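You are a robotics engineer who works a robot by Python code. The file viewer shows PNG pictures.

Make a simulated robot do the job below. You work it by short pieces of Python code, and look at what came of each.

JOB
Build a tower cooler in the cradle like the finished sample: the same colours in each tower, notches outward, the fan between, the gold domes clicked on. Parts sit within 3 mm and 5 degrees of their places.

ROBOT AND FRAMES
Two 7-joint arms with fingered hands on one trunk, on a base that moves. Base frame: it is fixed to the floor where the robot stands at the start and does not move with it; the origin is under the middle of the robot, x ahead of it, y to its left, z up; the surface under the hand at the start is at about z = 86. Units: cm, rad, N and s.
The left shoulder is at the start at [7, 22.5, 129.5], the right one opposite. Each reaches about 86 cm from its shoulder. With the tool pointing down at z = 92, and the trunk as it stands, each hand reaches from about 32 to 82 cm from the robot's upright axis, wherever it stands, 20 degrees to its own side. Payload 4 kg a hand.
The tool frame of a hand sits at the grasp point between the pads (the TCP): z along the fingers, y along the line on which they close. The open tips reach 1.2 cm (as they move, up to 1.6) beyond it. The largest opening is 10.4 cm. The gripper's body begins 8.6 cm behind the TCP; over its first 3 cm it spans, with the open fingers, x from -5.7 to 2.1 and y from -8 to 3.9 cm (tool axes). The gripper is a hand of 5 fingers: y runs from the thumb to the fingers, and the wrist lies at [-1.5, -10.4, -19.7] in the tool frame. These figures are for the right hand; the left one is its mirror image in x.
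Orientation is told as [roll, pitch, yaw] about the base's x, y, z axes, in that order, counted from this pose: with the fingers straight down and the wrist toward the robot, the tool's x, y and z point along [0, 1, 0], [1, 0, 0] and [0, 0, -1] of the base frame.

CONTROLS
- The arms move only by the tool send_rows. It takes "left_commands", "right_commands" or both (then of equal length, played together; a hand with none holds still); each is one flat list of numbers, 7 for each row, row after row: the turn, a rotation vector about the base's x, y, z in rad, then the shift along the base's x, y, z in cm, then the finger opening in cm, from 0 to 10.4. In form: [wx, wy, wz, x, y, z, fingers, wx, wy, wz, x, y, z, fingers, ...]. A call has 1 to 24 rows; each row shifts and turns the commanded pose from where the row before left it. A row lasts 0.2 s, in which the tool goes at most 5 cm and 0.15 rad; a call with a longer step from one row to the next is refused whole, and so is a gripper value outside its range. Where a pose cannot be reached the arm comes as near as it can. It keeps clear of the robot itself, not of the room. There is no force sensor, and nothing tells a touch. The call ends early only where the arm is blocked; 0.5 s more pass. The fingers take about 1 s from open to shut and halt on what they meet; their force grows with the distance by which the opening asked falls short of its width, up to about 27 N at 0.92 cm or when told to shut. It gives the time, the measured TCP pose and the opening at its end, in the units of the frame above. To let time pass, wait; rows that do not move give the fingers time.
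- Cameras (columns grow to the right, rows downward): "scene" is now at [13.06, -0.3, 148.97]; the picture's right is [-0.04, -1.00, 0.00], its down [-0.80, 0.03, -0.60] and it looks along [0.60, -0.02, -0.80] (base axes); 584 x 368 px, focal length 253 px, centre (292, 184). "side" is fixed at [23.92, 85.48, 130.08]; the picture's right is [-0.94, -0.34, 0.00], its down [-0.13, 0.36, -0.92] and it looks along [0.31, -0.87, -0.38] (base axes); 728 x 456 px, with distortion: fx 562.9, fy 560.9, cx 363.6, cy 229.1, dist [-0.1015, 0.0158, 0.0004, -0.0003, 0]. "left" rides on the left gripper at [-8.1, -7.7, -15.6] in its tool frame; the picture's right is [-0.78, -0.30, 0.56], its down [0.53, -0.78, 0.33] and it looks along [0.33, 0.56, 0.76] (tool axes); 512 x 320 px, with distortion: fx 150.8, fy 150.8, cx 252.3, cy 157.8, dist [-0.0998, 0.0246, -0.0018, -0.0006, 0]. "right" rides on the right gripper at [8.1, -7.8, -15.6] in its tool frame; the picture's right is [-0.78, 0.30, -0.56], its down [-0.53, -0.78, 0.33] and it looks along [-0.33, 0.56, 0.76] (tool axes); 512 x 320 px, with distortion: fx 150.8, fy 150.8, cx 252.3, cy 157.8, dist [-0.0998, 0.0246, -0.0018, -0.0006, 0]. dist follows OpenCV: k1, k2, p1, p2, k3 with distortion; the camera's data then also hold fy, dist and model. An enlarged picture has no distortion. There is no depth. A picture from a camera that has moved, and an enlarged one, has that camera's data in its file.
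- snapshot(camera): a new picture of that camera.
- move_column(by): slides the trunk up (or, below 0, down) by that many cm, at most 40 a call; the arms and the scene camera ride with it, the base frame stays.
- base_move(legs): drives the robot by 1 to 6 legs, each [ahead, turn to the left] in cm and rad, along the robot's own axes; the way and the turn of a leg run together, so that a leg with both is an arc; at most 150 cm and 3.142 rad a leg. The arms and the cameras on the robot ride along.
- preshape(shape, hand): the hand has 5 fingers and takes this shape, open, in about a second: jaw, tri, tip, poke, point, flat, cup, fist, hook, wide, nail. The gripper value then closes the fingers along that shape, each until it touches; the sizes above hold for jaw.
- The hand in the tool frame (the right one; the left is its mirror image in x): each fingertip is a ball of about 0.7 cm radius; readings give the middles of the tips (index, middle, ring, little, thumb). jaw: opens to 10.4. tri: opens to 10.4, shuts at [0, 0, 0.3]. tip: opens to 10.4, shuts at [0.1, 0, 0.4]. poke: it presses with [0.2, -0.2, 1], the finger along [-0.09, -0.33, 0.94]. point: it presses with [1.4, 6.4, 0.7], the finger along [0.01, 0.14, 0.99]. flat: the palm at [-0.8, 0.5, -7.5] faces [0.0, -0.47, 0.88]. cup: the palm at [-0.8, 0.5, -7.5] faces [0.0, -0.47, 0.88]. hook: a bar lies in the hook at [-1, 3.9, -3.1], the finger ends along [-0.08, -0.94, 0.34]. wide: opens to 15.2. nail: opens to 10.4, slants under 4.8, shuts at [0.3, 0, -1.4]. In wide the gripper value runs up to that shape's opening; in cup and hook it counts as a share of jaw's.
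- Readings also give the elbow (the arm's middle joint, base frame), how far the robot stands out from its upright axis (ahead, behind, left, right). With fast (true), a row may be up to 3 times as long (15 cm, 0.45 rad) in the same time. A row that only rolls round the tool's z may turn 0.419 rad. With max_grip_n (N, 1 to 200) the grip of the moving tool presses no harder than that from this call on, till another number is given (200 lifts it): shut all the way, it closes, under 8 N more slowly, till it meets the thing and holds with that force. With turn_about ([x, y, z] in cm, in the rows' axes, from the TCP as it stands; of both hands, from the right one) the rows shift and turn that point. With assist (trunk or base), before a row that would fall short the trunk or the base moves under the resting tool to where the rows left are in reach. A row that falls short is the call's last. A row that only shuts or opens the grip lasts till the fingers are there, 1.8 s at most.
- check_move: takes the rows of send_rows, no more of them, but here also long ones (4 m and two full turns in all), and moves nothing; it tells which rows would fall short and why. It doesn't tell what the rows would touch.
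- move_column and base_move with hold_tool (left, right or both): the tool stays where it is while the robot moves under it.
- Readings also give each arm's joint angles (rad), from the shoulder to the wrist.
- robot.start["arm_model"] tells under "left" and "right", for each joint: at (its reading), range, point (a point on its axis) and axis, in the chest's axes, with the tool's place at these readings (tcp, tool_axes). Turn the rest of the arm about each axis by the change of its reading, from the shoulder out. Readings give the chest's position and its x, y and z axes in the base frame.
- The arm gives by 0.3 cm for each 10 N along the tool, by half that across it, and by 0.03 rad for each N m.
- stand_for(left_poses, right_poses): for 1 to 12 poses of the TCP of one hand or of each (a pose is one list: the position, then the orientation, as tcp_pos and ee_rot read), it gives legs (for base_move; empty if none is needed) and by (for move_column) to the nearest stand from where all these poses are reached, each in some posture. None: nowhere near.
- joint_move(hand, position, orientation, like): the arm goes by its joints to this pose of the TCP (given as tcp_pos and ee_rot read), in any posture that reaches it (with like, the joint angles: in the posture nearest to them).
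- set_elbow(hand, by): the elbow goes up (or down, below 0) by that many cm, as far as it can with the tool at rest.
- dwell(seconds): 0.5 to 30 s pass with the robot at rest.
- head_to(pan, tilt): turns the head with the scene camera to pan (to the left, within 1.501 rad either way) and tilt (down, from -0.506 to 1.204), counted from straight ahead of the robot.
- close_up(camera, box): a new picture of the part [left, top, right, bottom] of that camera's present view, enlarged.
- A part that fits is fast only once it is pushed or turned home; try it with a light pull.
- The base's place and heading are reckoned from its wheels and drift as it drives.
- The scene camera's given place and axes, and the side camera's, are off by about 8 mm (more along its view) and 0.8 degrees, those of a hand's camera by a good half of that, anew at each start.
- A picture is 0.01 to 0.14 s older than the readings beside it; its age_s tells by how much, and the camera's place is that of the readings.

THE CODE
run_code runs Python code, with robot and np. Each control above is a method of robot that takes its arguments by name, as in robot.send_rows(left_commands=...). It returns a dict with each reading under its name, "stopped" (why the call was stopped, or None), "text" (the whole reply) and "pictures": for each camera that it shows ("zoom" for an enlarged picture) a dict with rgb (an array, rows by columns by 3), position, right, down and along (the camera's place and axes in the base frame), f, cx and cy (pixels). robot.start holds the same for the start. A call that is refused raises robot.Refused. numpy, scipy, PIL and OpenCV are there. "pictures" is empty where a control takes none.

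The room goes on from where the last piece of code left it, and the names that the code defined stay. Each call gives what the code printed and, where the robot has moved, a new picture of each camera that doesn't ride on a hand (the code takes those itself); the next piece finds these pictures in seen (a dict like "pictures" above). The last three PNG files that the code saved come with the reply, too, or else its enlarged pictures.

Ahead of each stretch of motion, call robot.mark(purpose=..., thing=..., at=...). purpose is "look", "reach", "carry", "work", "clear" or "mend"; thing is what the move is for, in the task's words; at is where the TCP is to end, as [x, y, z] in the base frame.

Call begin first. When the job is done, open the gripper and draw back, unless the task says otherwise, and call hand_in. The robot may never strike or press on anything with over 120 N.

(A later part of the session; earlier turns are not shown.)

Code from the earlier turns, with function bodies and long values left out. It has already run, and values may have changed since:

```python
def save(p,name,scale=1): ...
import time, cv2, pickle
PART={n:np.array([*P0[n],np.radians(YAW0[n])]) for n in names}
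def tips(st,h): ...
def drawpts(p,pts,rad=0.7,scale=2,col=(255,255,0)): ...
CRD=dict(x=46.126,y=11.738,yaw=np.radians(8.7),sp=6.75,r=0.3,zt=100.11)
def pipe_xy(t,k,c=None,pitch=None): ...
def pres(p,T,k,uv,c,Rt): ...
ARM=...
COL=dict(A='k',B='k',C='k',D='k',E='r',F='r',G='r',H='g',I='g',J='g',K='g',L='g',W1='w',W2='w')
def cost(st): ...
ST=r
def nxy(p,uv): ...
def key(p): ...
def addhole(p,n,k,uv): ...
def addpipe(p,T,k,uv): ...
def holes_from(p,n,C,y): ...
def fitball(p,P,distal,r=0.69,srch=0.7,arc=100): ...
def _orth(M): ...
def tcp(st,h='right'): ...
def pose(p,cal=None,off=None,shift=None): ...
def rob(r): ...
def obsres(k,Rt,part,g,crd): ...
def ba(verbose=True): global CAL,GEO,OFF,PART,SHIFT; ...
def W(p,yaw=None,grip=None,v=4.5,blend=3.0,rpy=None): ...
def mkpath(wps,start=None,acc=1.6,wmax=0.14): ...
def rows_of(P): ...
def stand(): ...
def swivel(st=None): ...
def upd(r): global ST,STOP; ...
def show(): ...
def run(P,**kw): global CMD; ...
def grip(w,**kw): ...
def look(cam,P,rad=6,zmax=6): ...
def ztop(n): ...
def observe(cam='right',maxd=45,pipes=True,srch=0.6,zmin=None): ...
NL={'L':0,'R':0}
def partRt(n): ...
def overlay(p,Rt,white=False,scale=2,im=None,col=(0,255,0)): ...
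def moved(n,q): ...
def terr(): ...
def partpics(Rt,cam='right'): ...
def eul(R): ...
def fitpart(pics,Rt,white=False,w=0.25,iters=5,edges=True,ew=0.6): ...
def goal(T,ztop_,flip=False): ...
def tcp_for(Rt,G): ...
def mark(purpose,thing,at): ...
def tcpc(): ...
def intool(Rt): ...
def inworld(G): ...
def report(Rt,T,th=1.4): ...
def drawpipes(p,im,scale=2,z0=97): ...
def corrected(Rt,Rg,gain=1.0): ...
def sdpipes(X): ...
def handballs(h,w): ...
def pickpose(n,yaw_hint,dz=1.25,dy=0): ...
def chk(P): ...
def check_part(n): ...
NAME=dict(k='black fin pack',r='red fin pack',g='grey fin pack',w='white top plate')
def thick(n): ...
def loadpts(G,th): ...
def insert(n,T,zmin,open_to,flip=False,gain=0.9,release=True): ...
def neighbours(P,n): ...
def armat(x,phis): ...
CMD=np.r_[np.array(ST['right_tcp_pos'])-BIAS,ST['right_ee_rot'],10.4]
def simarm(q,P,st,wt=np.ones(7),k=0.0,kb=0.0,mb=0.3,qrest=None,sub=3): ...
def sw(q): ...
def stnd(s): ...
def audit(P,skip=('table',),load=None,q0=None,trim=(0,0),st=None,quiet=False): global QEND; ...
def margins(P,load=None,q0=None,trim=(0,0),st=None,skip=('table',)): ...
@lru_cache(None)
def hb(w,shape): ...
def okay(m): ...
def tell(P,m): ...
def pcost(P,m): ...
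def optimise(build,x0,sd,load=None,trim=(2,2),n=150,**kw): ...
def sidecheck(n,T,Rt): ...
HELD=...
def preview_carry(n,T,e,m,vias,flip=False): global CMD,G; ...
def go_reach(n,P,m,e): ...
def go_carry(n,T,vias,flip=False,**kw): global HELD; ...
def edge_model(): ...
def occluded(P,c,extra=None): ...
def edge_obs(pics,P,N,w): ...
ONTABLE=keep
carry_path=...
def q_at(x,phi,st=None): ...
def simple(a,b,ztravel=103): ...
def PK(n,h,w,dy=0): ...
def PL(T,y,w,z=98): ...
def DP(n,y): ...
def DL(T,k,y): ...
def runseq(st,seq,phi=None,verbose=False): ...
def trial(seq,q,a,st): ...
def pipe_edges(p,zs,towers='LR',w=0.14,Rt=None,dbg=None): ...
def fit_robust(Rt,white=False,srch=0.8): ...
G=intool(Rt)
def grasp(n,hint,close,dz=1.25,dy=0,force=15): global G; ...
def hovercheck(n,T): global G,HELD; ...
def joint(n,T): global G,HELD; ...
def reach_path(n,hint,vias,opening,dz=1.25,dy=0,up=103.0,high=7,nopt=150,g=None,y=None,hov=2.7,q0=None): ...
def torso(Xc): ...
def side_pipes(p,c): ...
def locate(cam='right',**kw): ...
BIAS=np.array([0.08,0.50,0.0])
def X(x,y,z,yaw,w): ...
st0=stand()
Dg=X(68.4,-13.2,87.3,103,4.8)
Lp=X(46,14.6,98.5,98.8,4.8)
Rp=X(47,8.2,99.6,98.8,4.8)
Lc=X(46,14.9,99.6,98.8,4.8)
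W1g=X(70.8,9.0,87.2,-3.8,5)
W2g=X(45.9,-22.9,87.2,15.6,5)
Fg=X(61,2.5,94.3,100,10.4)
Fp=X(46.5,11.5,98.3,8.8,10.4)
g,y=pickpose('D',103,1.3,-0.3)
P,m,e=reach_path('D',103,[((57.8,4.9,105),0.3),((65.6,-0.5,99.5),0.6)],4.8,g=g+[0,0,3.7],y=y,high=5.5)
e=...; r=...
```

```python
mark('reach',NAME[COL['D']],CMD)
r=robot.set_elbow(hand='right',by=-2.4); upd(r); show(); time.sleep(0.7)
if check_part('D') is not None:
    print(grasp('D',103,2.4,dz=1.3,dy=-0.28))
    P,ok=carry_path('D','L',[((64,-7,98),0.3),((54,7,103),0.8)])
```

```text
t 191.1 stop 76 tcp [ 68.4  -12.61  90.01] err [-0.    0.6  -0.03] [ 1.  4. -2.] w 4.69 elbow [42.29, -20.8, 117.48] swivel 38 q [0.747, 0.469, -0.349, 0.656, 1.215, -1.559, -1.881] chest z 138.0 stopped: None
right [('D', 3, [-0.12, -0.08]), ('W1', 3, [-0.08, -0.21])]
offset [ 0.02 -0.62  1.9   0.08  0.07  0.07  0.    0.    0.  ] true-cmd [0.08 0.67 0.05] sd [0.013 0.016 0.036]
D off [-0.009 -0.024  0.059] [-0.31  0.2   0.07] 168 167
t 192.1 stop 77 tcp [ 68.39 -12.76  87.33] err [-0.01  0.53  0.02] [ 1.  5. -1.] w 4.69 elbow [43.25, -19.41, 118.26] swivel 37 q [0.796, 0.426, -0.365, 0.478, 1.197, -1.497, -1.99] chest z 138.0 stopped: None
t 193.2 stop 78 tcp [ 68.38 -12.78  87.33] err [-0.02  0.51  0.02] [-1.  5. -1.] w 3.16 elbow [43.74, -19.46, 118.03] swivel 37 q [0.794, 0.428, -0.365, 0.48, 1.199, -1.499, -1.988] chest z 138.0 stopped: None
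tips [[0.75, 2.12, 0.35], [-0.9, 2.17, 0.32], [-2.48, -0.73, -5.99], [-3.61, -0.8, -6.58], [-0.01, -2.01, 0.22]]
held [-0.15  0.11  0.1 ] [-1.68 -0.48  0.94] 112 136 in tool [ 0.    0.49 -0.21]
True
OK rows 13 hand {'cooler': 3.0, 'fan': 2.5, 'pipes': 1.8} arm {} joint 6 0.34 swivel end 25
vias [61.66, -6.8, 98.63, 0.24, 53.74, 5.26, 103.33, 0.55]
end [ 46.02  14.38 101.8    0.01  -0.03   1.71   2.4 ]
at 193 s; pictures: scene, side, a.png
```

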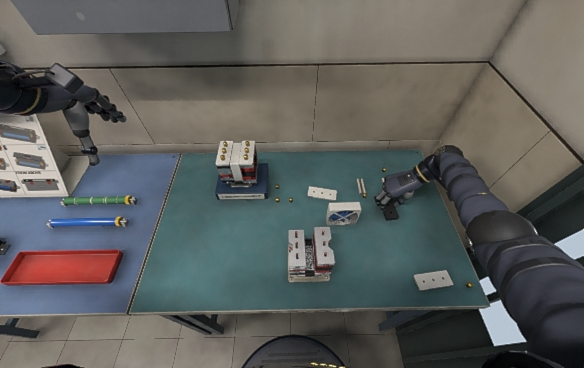

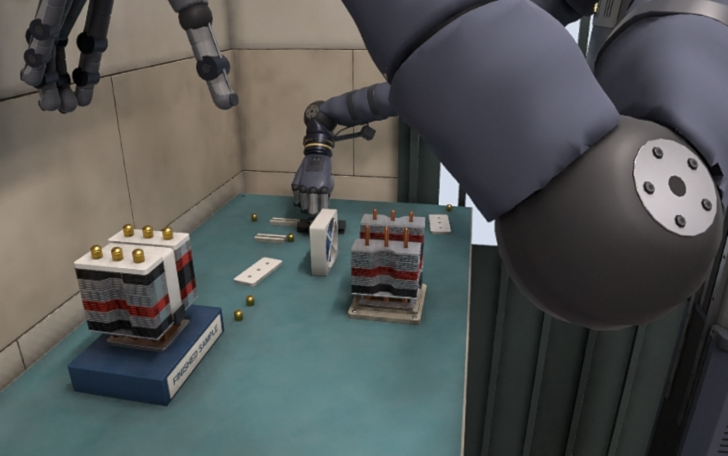

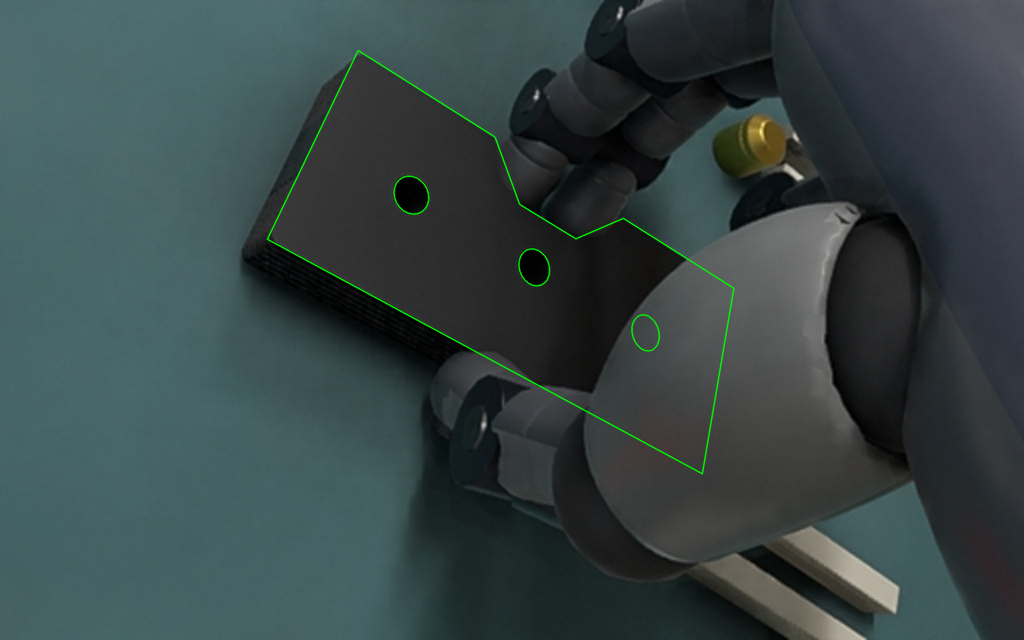

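```python
print(go_carry('D','L',[((61.7,-6.8,98.6),0.24),((53.7,5.3,103.3),0.55)],nopt=60))
```

```text
OK rows 13 hand {'fan': 2.5, 'pipes': 1.8} arm {} joint 6 0.34 swivel end 25
vias [61.64, -6.95, 98.48, 0.21, 53.83, 4.58, 103.3, 0.55]
end [ 46.02  14.38 101.8    0.01  -0.03   1.71   2.4 ]
t 196.2 stop 79 tcp [ 46.03  14.9  101.85] err [0.01 0.52 0.05] [5. 6. 4.] w 3.09 elbow [30.28, -16.47, 107.46] swivel 24 q [0.279, 0.278, -0.536, 2.009, 0.939, -1.592, -0.714] chest z 137.96 stopped: None
right [('W1', 2, [0.04, -0.08]), ('L', 0), ('R', 2)]
edges fitting: plate 115 of 164 stacks 221 of 294
offset [ 3.7   1.35 -5.6   0.04  0.2   0.03 -0.03  0.05  0.19] true-cmd [0.05 0.72 0.09] sd [0.014 0.023 0.029]
in hand moved [ 0.01 -0.03 -0.02] [ 0.12  0.15 -0.52] {'holes': 113, 'edge': 129, 'sd': [0.003, 0.003, 0.002, 0.01, 0.014, 0.024], 'bias': [0.003, -0.007]}
hole bottoms - pipe tips [[-0.028, 0.157, 0.631], [-0.031, 0.176, 0.609], [-0.034, 0.196, 0.587]] tilt deg 0.63
side: pipes -0.026 5 holes [-0.05  -0.061]
True
at 196 s; pictures: scene, side, a.png, b.png
```

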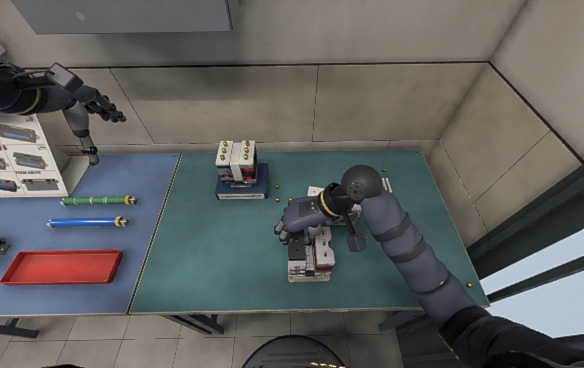

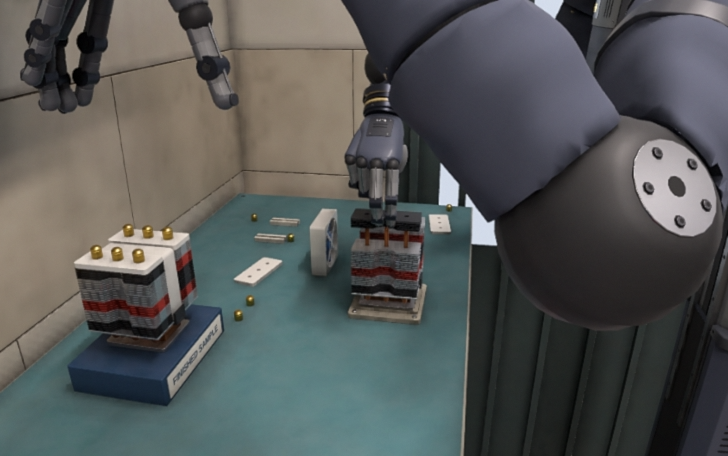

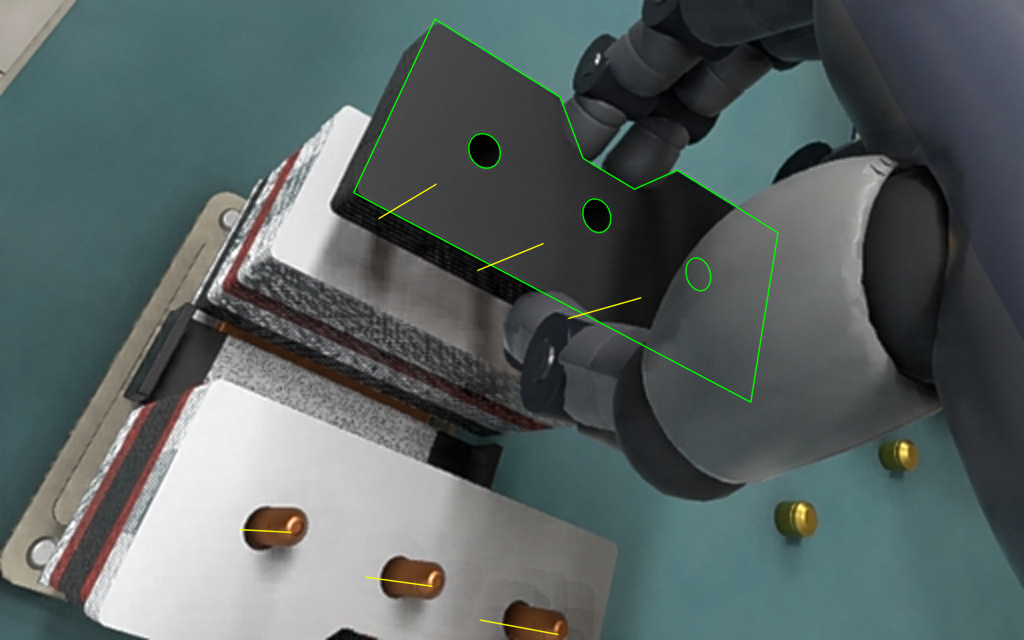

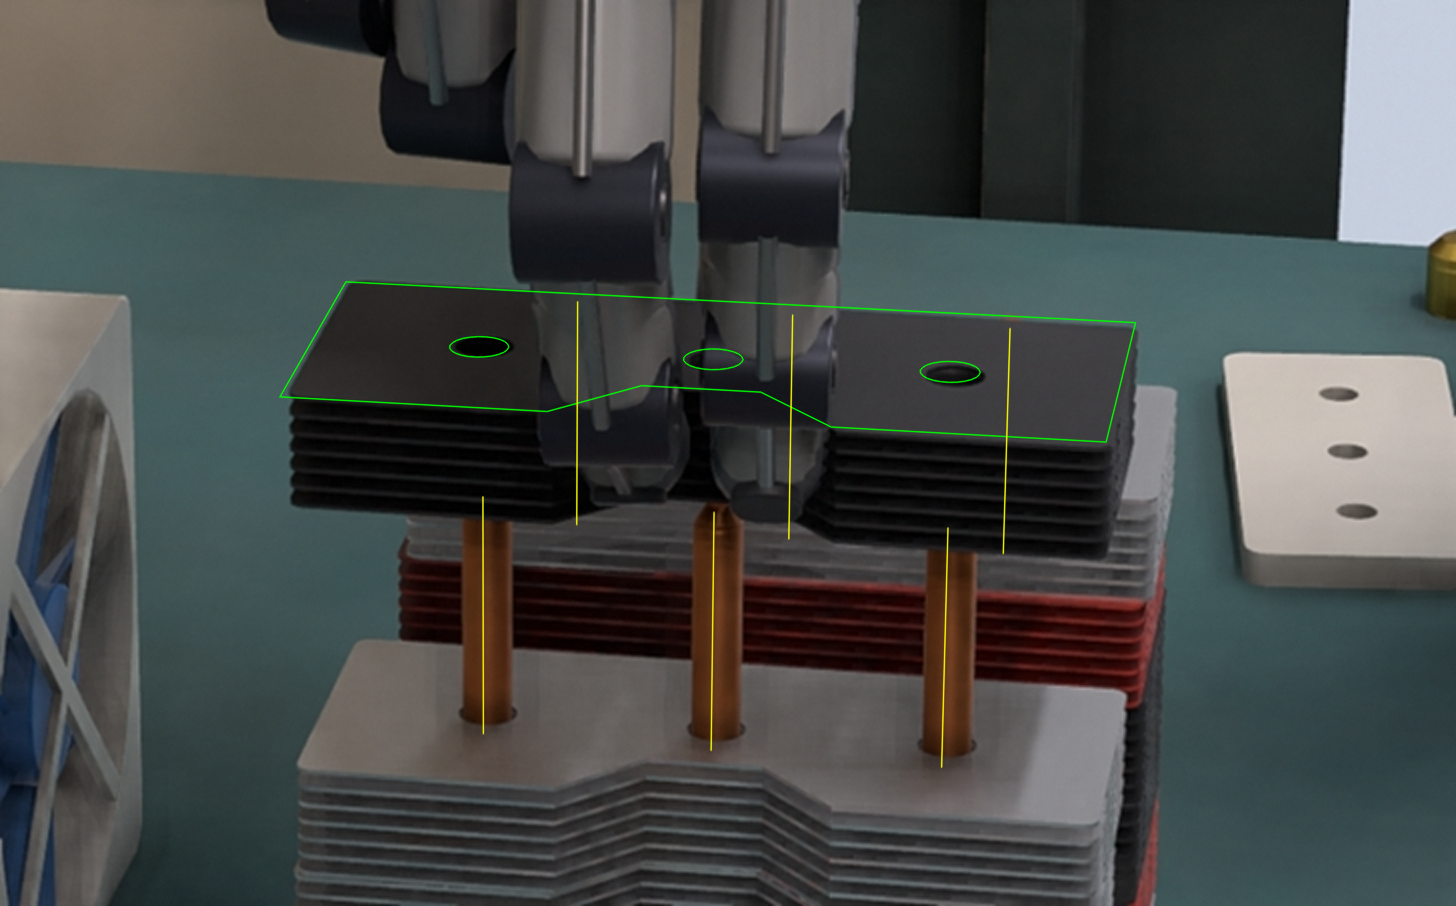

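```python
p=look('right',[*pipe_xy('R',0),99.5],rad=4)
save(drawpipes(p,cv2.resize(p['rgb'],None,fx=2,fy=2,interpolation=cv2.INTER_CUBIC)),'a.png')
e_=pipe_edges(p,np.arange(98.9,99.8,0.1),w=0.2)
R,t=pose(p)
print([(T_,k,round(z,1),round(float(pres(p,T_,k,uv,CRD,(R,t))),3)) for T_,k,z,uv,r_ in e_])
```

```text
[('R', -1, np.float64(99.2), -0.044), ('R', -1, np.float64(99.3), -0.05), ('R', -1, np.float64(99.4), -0.044), ('R', 0, np.float64(99.2), -0.072), ('R', 0, np.float64(99.3), -0.072), ('R', 0, np.float64(99.4), -0.072), ('R', 0, np.float64(99.5), -0.072), ('R', 0, np.float64(99.6), -0.072), ('R', 0, np.float64(99.7), -0.072), ('R', 1, np.float64(99.2), -0.067), ('R', 1, np.float64(99.3), -0.067), ('R', 1, np.float64(99.4), -0.067), ('R', 1, np.float64(99.5), -0.072), ('R', 1, np.float64(99.6), -0.072), ('R', 1, np.float64(99.7), -0.072)]
at 196 s; pictures: a.png
```

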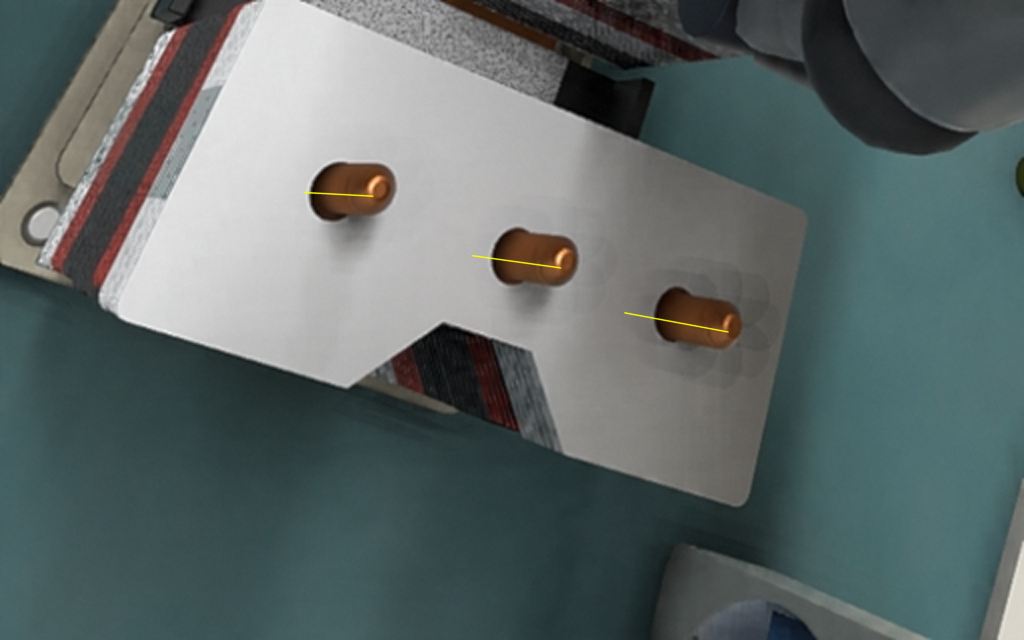

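```python
HELD=(HELD[0],HELD[1]+np.array([-0.015,-0.06,0]))
insert('D','L',97.7,4.4)
```

```text
t 198.0 stop 80 tcp [45.93 14.89 98.49] err [-0.14  0.61  0.12] [3. 8. 2.] w 3.07 elbow [28.88, -16.94, 107.36] swivel 25 q [0.236, 0.291, -0.559, 1.953, 0.902, -1.51, -0.773] chest z 137.96 stopped: None
slip [ 0.   -0.01  0.  ] [-0.18  0.23 -0.14] 76 124 underside 97.33 seat 97.22
t 199.5 stop 81 tcp [45.94 14.88 98.5 ] err [-0.13  0.6   0.13] [4. 6. 2.] w 4.24 elbow [28.93, -17.02, 107.28] swivel 25 q [0.236, 0.291, -0.559, 1.953, 0.902, -1.51, -0.773] chest z 137.96 stopped: None
tips [[1.01, 2.85, 0.38], [-0.88, 2.93, 0.37], [-2.49, -0.65, -5.56], [-3.63, -0.8, -6.3], [0.01, -3.0, 0.27]]
at 199 s; pictures: scene, side, b.png, a.png
```

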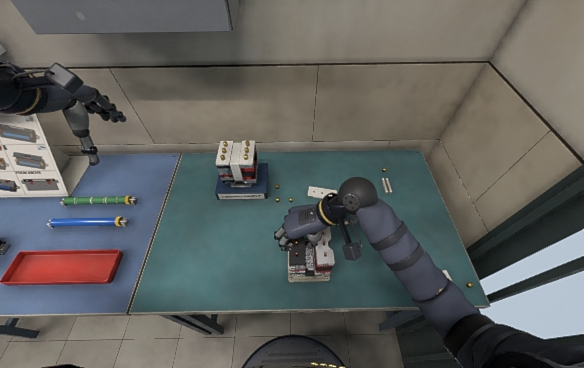

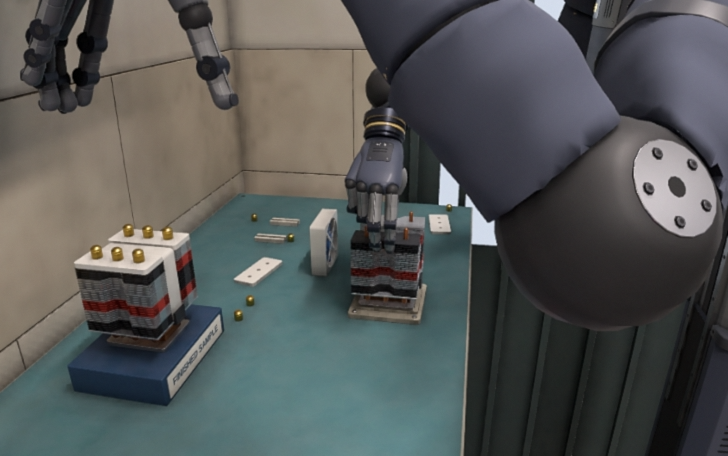

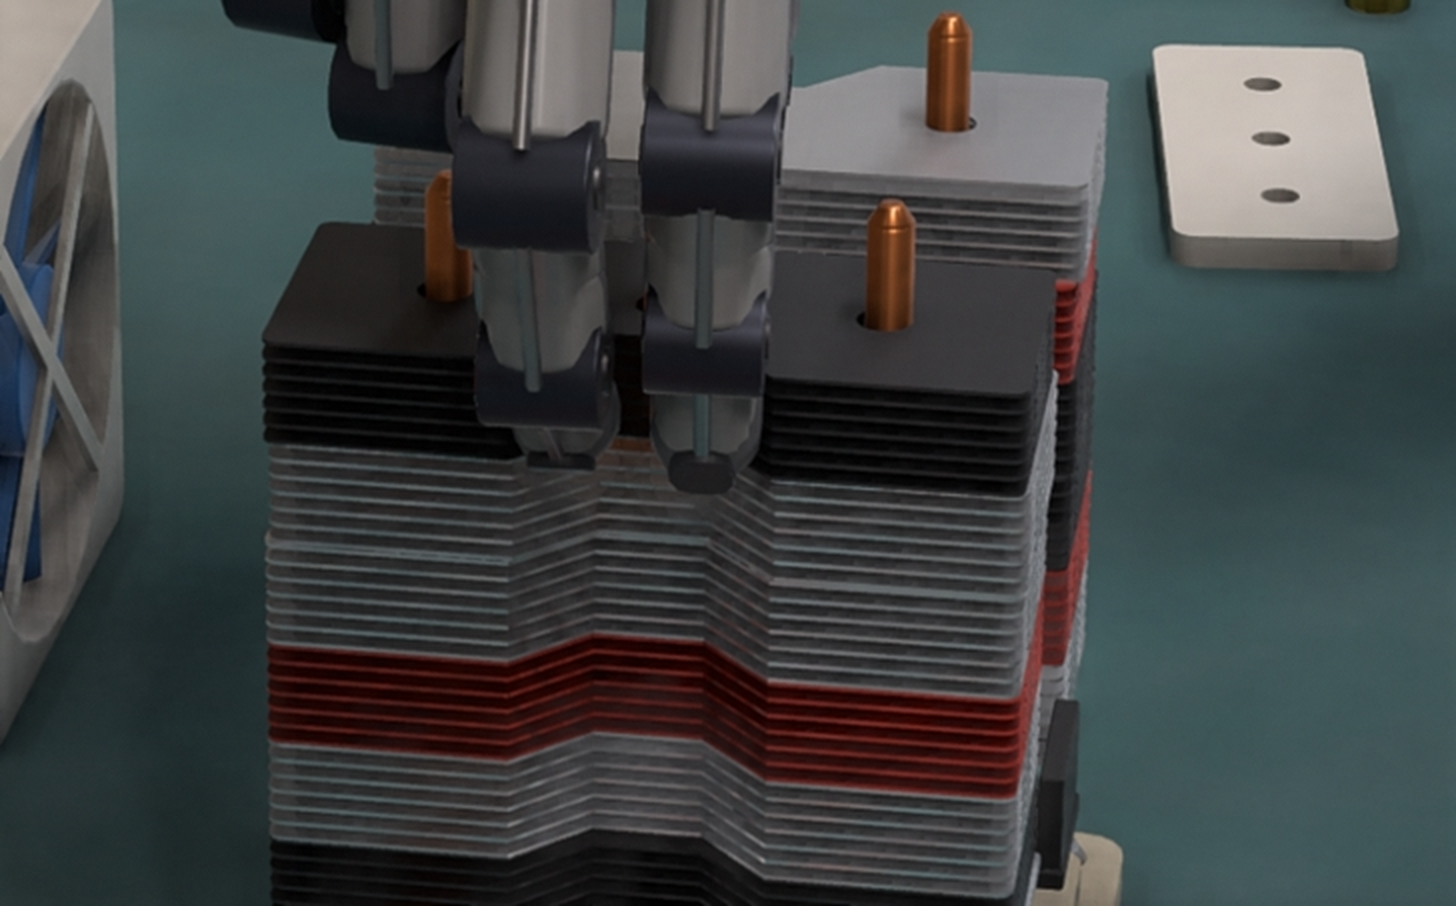

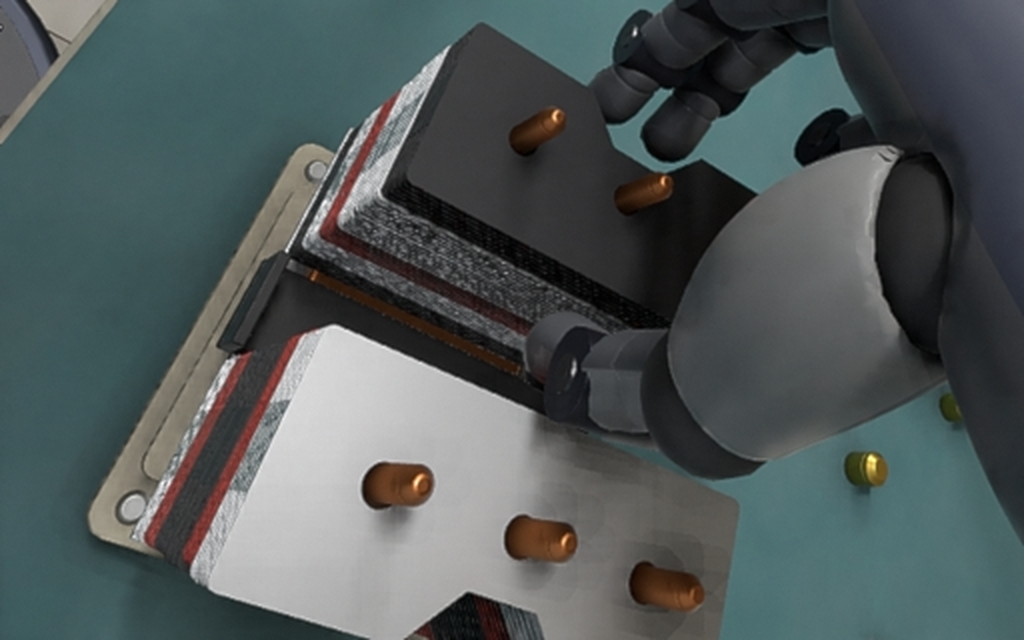

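```python
print(PART['W1'],np.degrees(PART['W1'][2]),PART['W2'],NL, thick('W1'))
P,m,e=reach_path('W1',-4,[((55,15,103),0.3),((66,12,99),0.8)],5.0,dz=1.05)
print(m['hand'],m['arm'])
preview_carry('W1','L',e,m,[((66,12,98),0.3),((55,15,103),0.8)])
print(margins(np.array([e,e]),q0=m['q'])['hand'])
```

```text
[70.9    9.491 -1.636] -93.71882406325909 [ 45.998 -22.493   1.844] {'L': 6, 'R': 6} 0.6
OK rows 18 hand {'cooler': 2.7, 'fan': 2.3, 'pipes': 1.8} arm {'cooler': 4.7, 'pipes': 4.4} joint 2 0.33 swivel end 3
vias [53.51, 13.1, 102.73, 0.16, 65.11, 10.34, 98.42, 0.87]
nearest loose thing (7.75, 'rail')
[[46.1, 14.3, 98.4, 1.7], [46.1, 14.3, 102.4, 1.7], [52.4, 13.3, 102.7, 1.4], [55.8, 12.5, 101.9, 1.2], [58.4, 11.9, 100.9, 0.9], [61.0, 11.3, 99.9, 0.6], [63.6, 10.7, 99.0, 0.3], [67.9, 9.7, 96.3, 0.1], [70.8, 9.0, 91.0, -0.1], [70.8, 9.0, 87.1, -0.1]]
{'sample': 11.646885105186819, 'plinth': 15.084258847935175, 'cooler': 2.71921939678532, 'fan': 2.2964008633495823, 'rwall': 35.184523966977665, 'fwall': 14.940053271284594, 'pipes': 1.7981191412838404} {'sample': 19.8609808744951, 'plinth': 22.52027301405402, 'cooler': 4.658977738963783, 'fan': 7.526251834967207, 'rwall': 16.202777891214126, 'fwall': 27.142797256167853, 'table': 14.26176185074291, 'pipes': 4.435315810104049, 'torso': 9.00590097321209}
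OK rows 17 hand {'cooler': 2.2, 'fan': 2.5, 'pipes': 1.8} arm {'cooler': 5.6, 'pipes': 5.1} joint 2 0.33 swivel end 26
vias [64.55, 12.89, 96.63, 0.27, 55.34, 13.9, 103.0, 0.75]
end [ 45.94  14.87 101.67   0.     0.     1.72   5.  ]
{'sample': 11.646885105186819, 'plinth': 15.084258847935175, 'cooler': 7.422498748076175, 'fan': 2.2964008633495823, 'rwall': 37.705541003634735, 'fwall': 14.940053271284594, 'pipes': 8.143976396316393}
at 199 s; pictures: none, as the robot has not moved
```

```python
print(go_reach('W1',P,m,e))
p=look('side',[*PART['W1'][:2],88],rad=7); save(p,'b.png',2)
```

```text
t 203.4 stop 82 tcp [70.59  9.67 89.98] err [-0.23  0.68  0.19] [ 5. -4.  4.] w 4.76 elbow [36.16, -11.51, 109.77] swivel 30 q [0.513, 0.166, -0.675, 1.285, -0.054, -1.164, 0.89] chest z 137.95 stopped: None
right [('W1', 3, [-0.08, 0.04])]
Traceback (most recent call last):
  File "code36", line 13, in check_part
    locate()
    ~~~~~~^^
  File "code77", line 6, in locate
    c0=dict(CRD); _locate(cam,**kw)
                  ~~~~~~~^^^^^^^^^^
  File "code54", line 47, in locate
    i,xy=edge_obs(pics,P,N,w); E=(P[i],N[i],K[i],xy,0.01+w*0.1); s=least_squares(f,x,x_scale=sig); x=s.x; OFF[k]=x[:6]
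         ~~~~~~~~^^^^^^^^^^^^
  File "code54", line 30, in edge_obs
    return np.concatenate([o[0] for o in out]),np.concatenate([o[1] for o in out])
           ~~~~~~~~~~~~~~^^^^^^^^^^^^^^^^^^^^^
ValueError: need at least one array to concatenate
at 203 s; pictures: scene, side, 847_zoom.png
```

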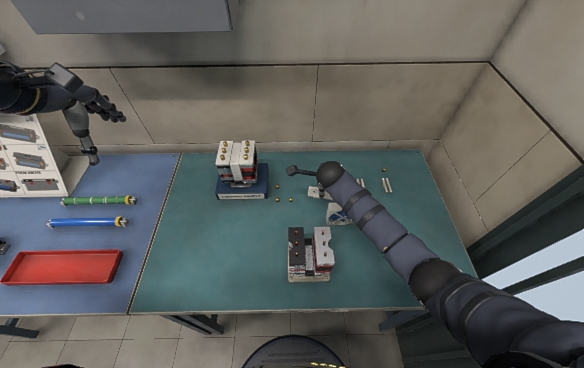

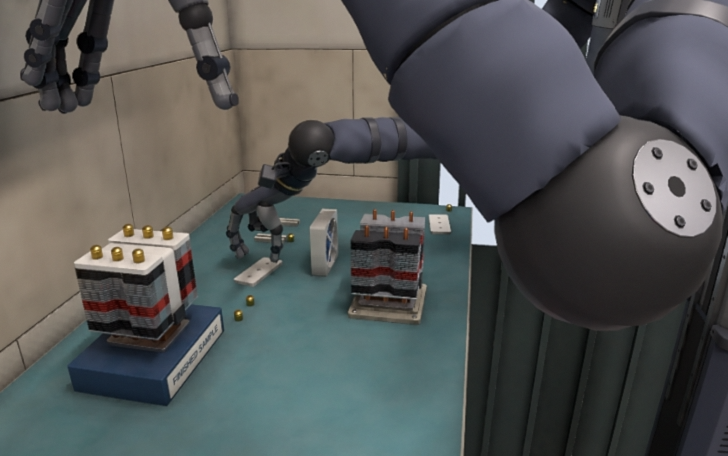

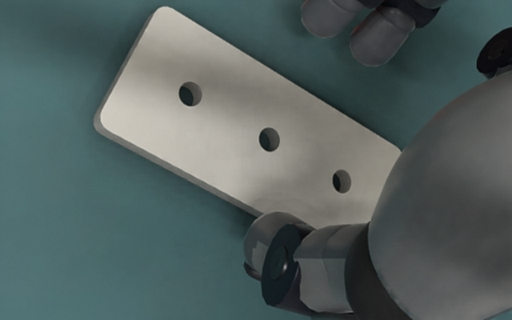

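```python
def check_part(n,edges=False):
    locate(edges=edges)
    Rt,info=fitpart(partpics(partRt(n)),partRt(n),white=n[0]=='W'); d=Rt[1]-partRt(n)[1]; e=eul(Rt[0]@partRt(n)[0].T)
    print(n,'off',d.round(3),e,info['holes'],info['edge'])
    p=look('right',Rt[1],rad=8); save(overlay(p,Rt,n[0]=='W',im=drawpts(p,tips(ST,'right')[[0,1,4]])),'a.png')
    return Rt if info['holes']+info['edge']>110 and np.abs(d).max()<0.15 and np.abs(e).max()<1.5 else None
Rt=check_part('W1'); print(Rt); print(ST['right_fingertips']); print(tips(ST,'right').round(2)); print(tcpc())
p=look('side',[*PART['W1'][:2],88],rad=6); save(overlay(p,partRt('W1'),True,im=drawpts(p,tips(ST,'right')[[0,1,4]])),'b.png')
```

```text
right [('W1', 3, [-0.08, 0.04])]
offset [ 0.15 -0.12  0.25  0.08 -0.06 -0.04  0.    0.    0.  ] true-cmd [-0.15  0.62  0.15] sd [0.02  0.022 0.049]
W1 off [-0.027  0.019  0.066] [ 0.03 -0.2   0.02] 168 191
(array([[-0.064,  0.998, -0.003],
       [-0.998, -0.064, -0.   ],
       [-0.001,  0.003,  1.   ]]), array([70.873,  9.51 , 86.698]))
[[0.94, 3.14, 0.34], [-0.89, 3.24, 0.42], [-2.49, -0.77, -5.52], [-3.62, -0.79, -6.26], [0.06, -3.22, 0.32]]
[[73.78 10.42 89.66]
 [73.77  8.59 89.57]
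 [69.65  7.21 95.48]
 [69.55  6.08 96.22]
 [67.38  9.93 89.65]]
(array([[ 0.061,  0.998,  0.004],
       [ 0.998, -0.061,  0.005],
       [ 0.005,  0.004, -1.   ]]), array([70.671,  9.612, 89.935]))
at 203 s; pictures: a.png, b.png
```

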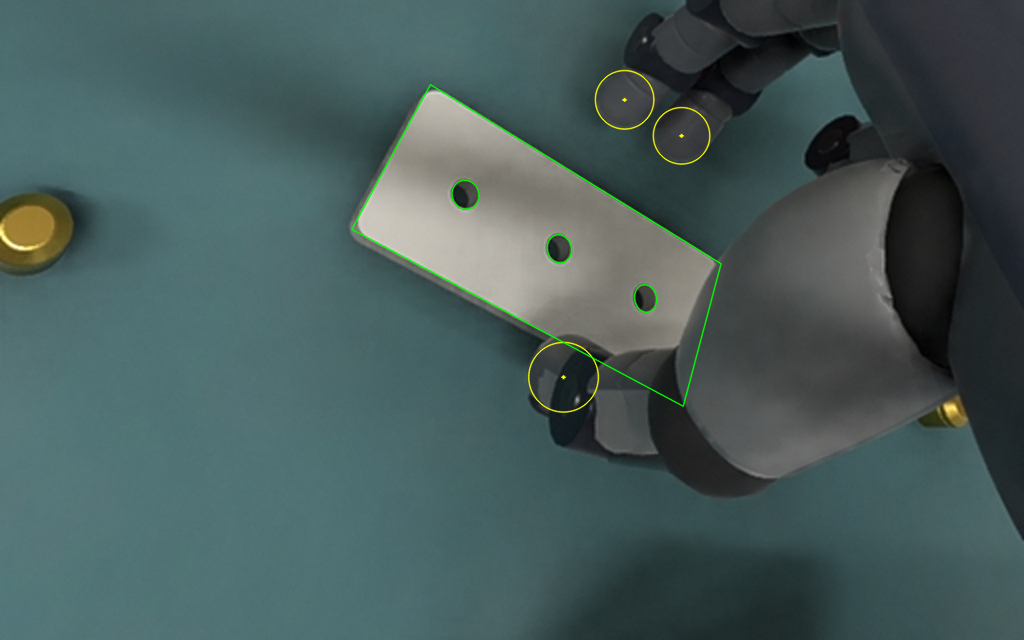

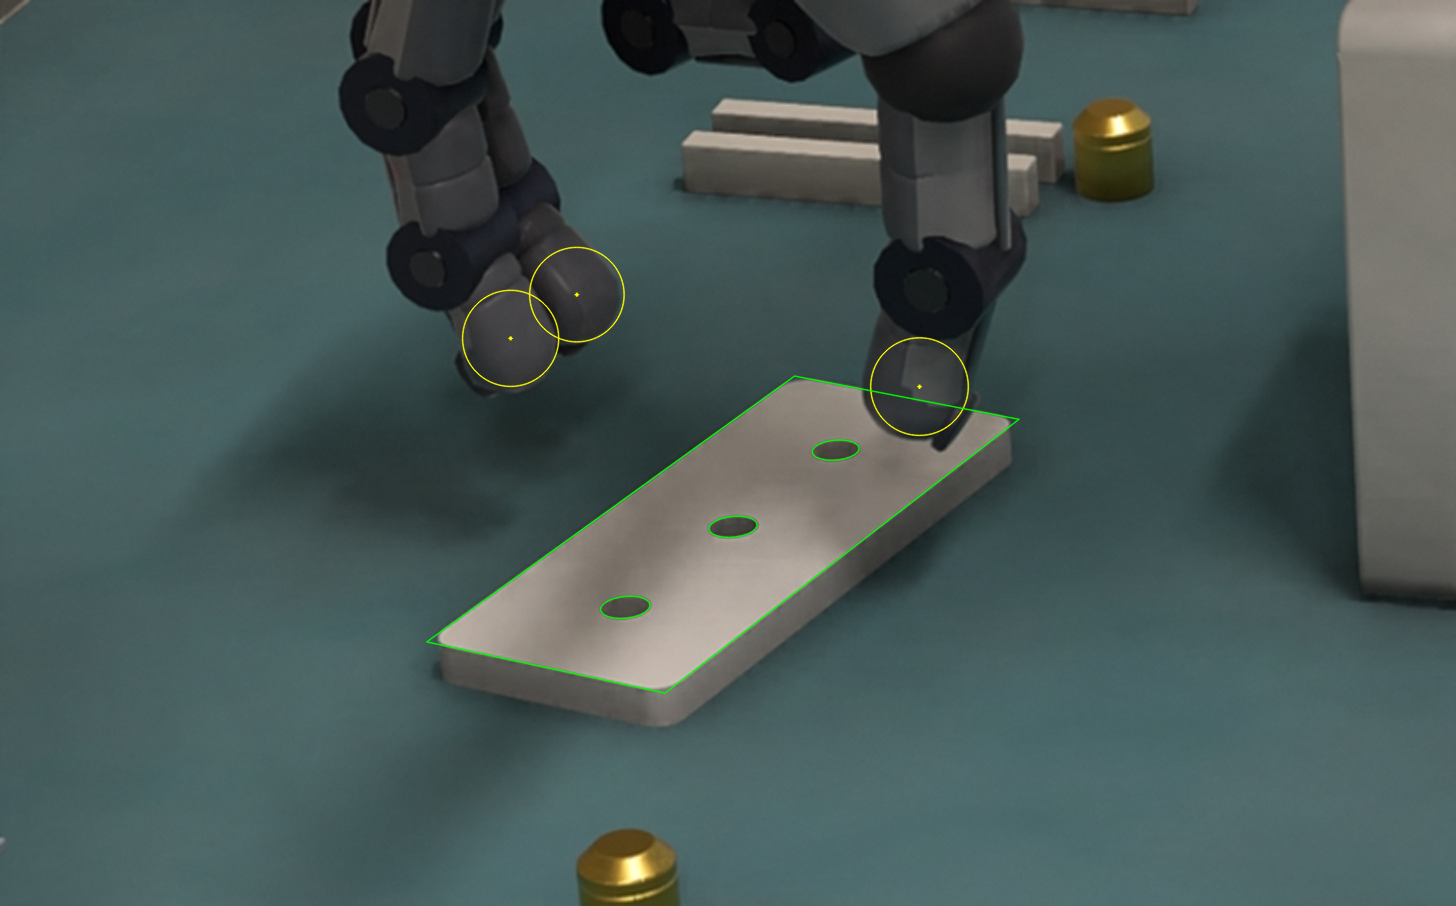

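```python
def graspcap(n,hint,dz=1.14,force=10,pitch=-0.008):
    global G
    g,y=pickpose(n,hint,dz,0); R,t=tcpc(); e=t-CMD[:3]; g=g+BIAS-(0.8*e+0.2*BIAS); rp=np.array([0,pitch,np.radians(y)])
    P=mkpath([W(g+[0,0,1.2],rpy=rp,v=2,blend=0.6),W(g,v=0.8)]); mark('reach','white cap',g); run(P); time.sleep(0.3)
    print(ST['right_fingertips'])
    p=look('side',[*PART[n][:2],87],rad=5); save(p,'c.png',2)
    grip(2.9,max_grip_n=force); ONTABLE.discard(n); time.sleep(0.6)
    Rt,info=fit_robust(partRt(n),True); G=intool(Rt)
    print('held',(Rt[1]-partRt(n)[1]).round(2),eul(Rt[0]@partRt(n)[0].T),info['holes'],info['edge'],'in tool',G[1].round(2))
    p=look('right',Rt[1],rad=7); save(overlay(p,Rt,True),'a.png')
    p=look('side',[*PART[n][:2],87],rad=5); save(p,'b.png',2)
graspcap('W1',-4)
```

```text
t 204.4 stop 83 tcp [70.89  9.46 87.25] err [-0.11  0.56  0.19] [ 5. -4.  5.] w 4.85 elbow [36.29, -11.05, 110.12] swivel 29 q [0.506, 0.147, -0.681, 1.19, -0.084, -1.073, 0.913] chest z 137.97 stopped: None
[[0.94, 3.14, 0.34], [-0.89, 3.24, 0.42], [-2.49, -0.77, -5.52], [-3.62, -0.79, -6.26], [-0.1, -3.16, 0.29]]
t 205.3 stop 84 tcp [70.8   9.53 87.2 ] err [-0.2   0.63  0.14] [ 8. -1.  6.] w 3.29 elbow [36.15, -11.15, 109.96] swivel 29 q [0.506, 0.147, -0.679, 1.194, -0.079, -1.077, 0.909] chest z 137.96 stopped: None
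tips [[0.93, 2.29, 0.42], [-0.91, 2.2, 0.42], [-2.49, -0.77, -5.52], [-3.62, -0.79, -6.26], [-0.11, -2.89, 0.41]]
held [-0.4   0.03 -0.07] [-0.08 -0.02 -1.98] 125 140 in tool [-0.03 -0.31  0.63]
at 205 s; pictures: scene, side, c.png, a.png, b.png
```

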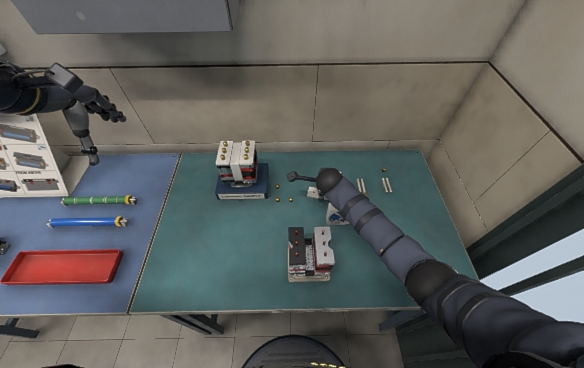

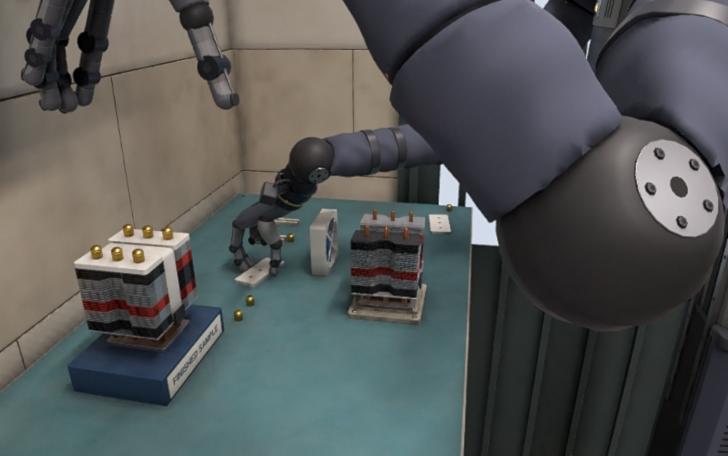

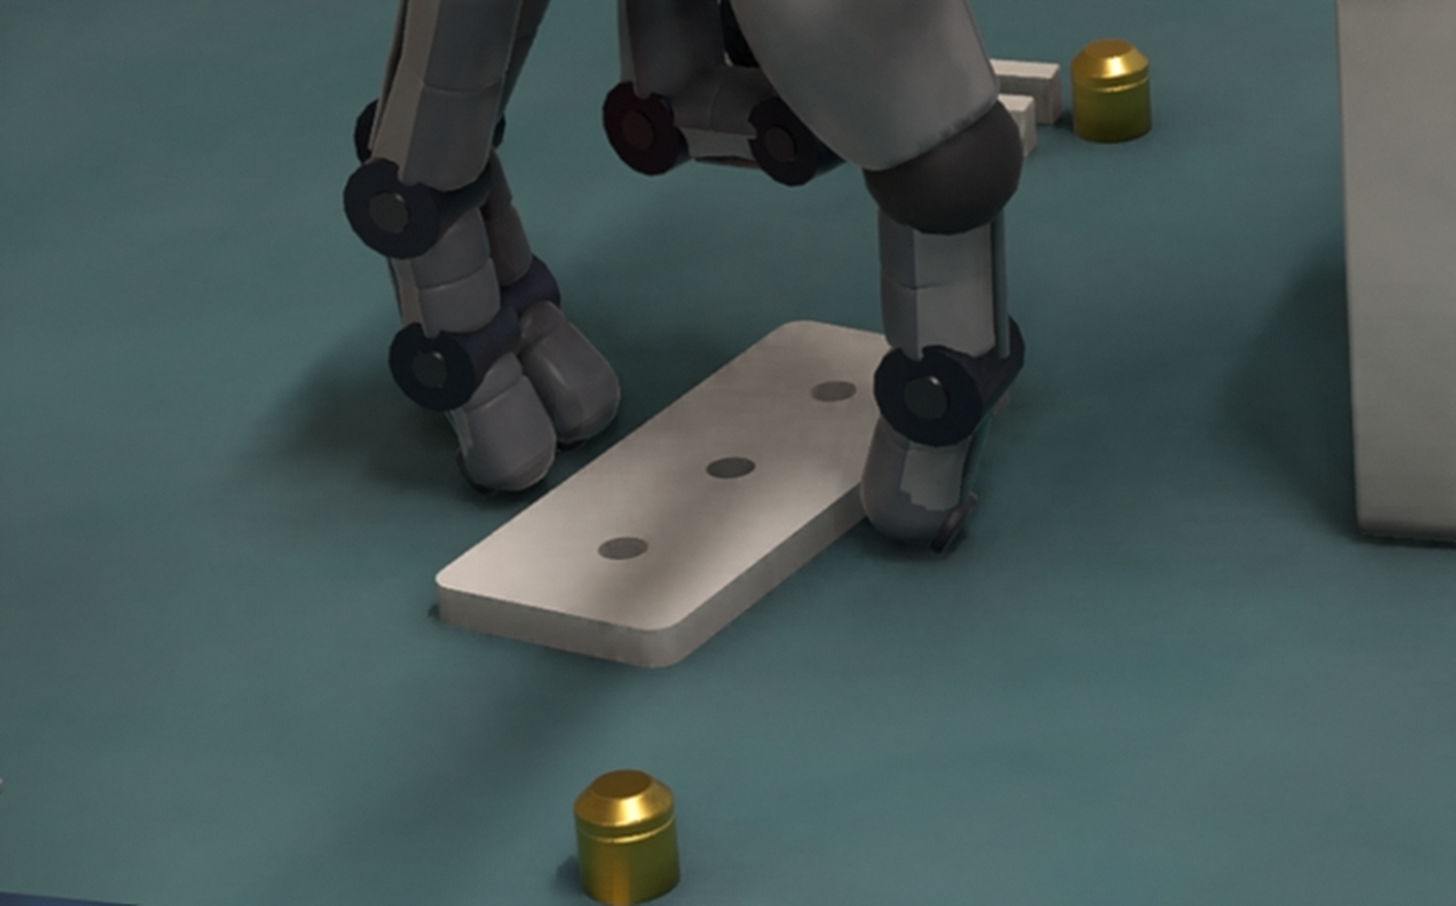

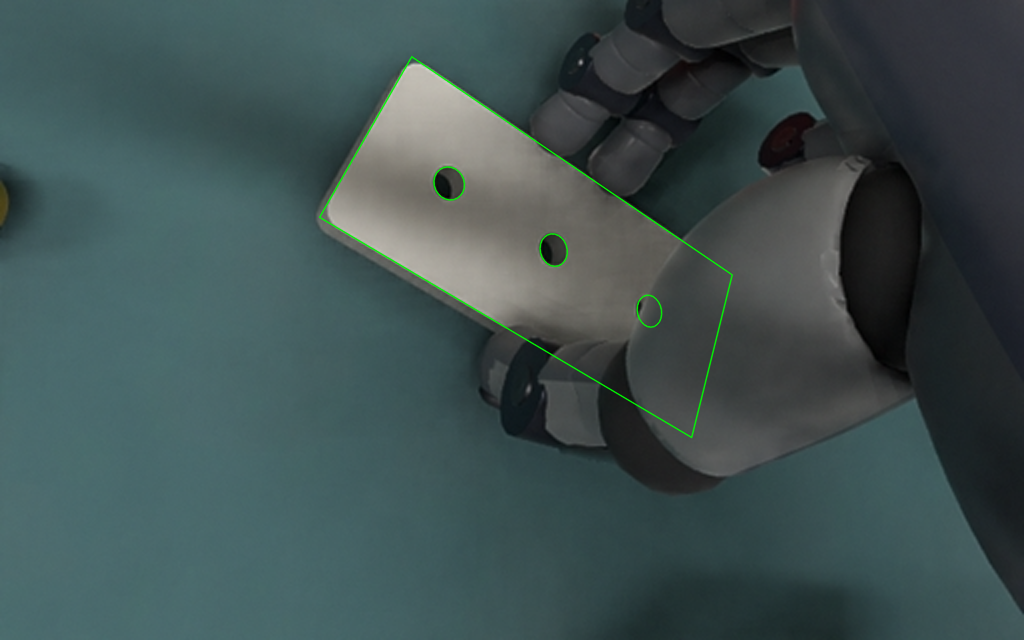

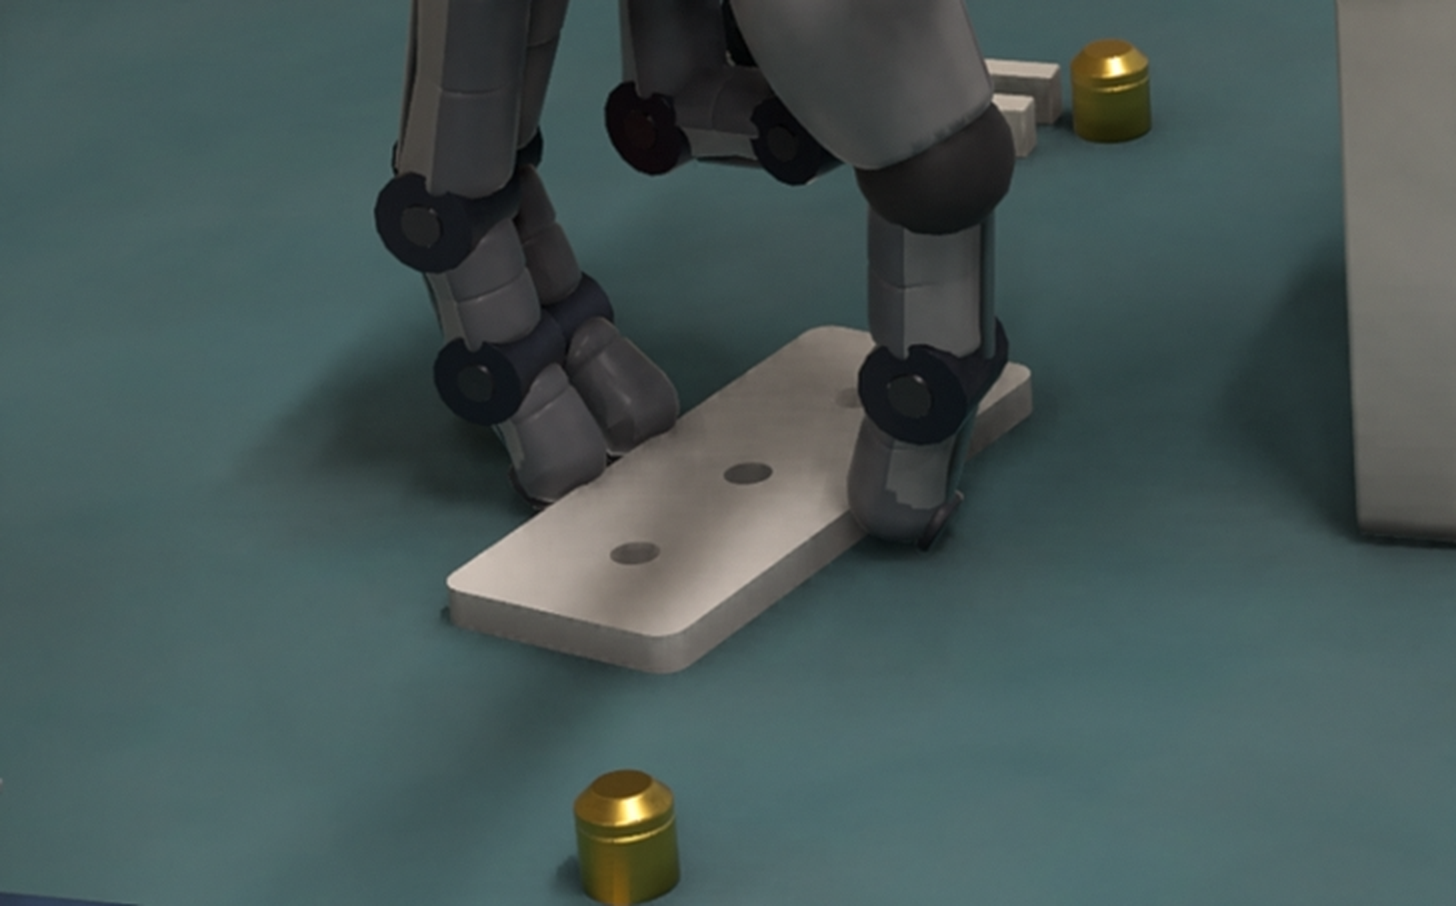

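```python
def liftcheck(n,dz=1.6):
    global G
    P=mkpath([W(CMD[:3]+[0,0,dz],v=0.8)]); mark('carry','white cap',P[-1]); run(P); time.sleep(0.6)
    Rt,info=fit_robust(inworld(G),True,0.5); G2=intool(Rt)
    print('in hand moved',(G2[1]-G[1]).round(2),eul(G2[0]@G[0].T),info['holes'],info['edge'],ST['right_fingertips'])
    ok=np.abs(G2[1]-G[1]).max()<0.4 and info['holes']+info['edge']>130; G=G2
    p=look('right',Rt[1],rad=7); save(overlay(p,Rt,True),'a.png')
    p=look('side',Rt[1],rad=5); save(p,'b.png',2)
    return ok
print(liftcheck('W1'))
```

```text
t 206.4 stop 85 tcp [70.89  9.31 88.78] err [-0.11  0.41  0.12] [ 6. -4.  4.] w 2.82 elbow [36.24, -11.44, 109.66] swivel 29 q [0.506, 0.157, -0.672, 1.243, -0.073, -1.119, 0.897] chest z 138.02 stopped: None
in hand moved [ 0.08 -0.1   1.42] [ 0.1   0.27 -0.51] 121 163 [[0.88, 2.2, 0.41], [-0.88, 2.07, 0.36], [-2.52, -0.76, -5.82], [-3.58, -0.7, -6.34], [-0.04, -2.37, 0.32]]
False
at 206 s; pictures: scene, side, a.png, b.png
```

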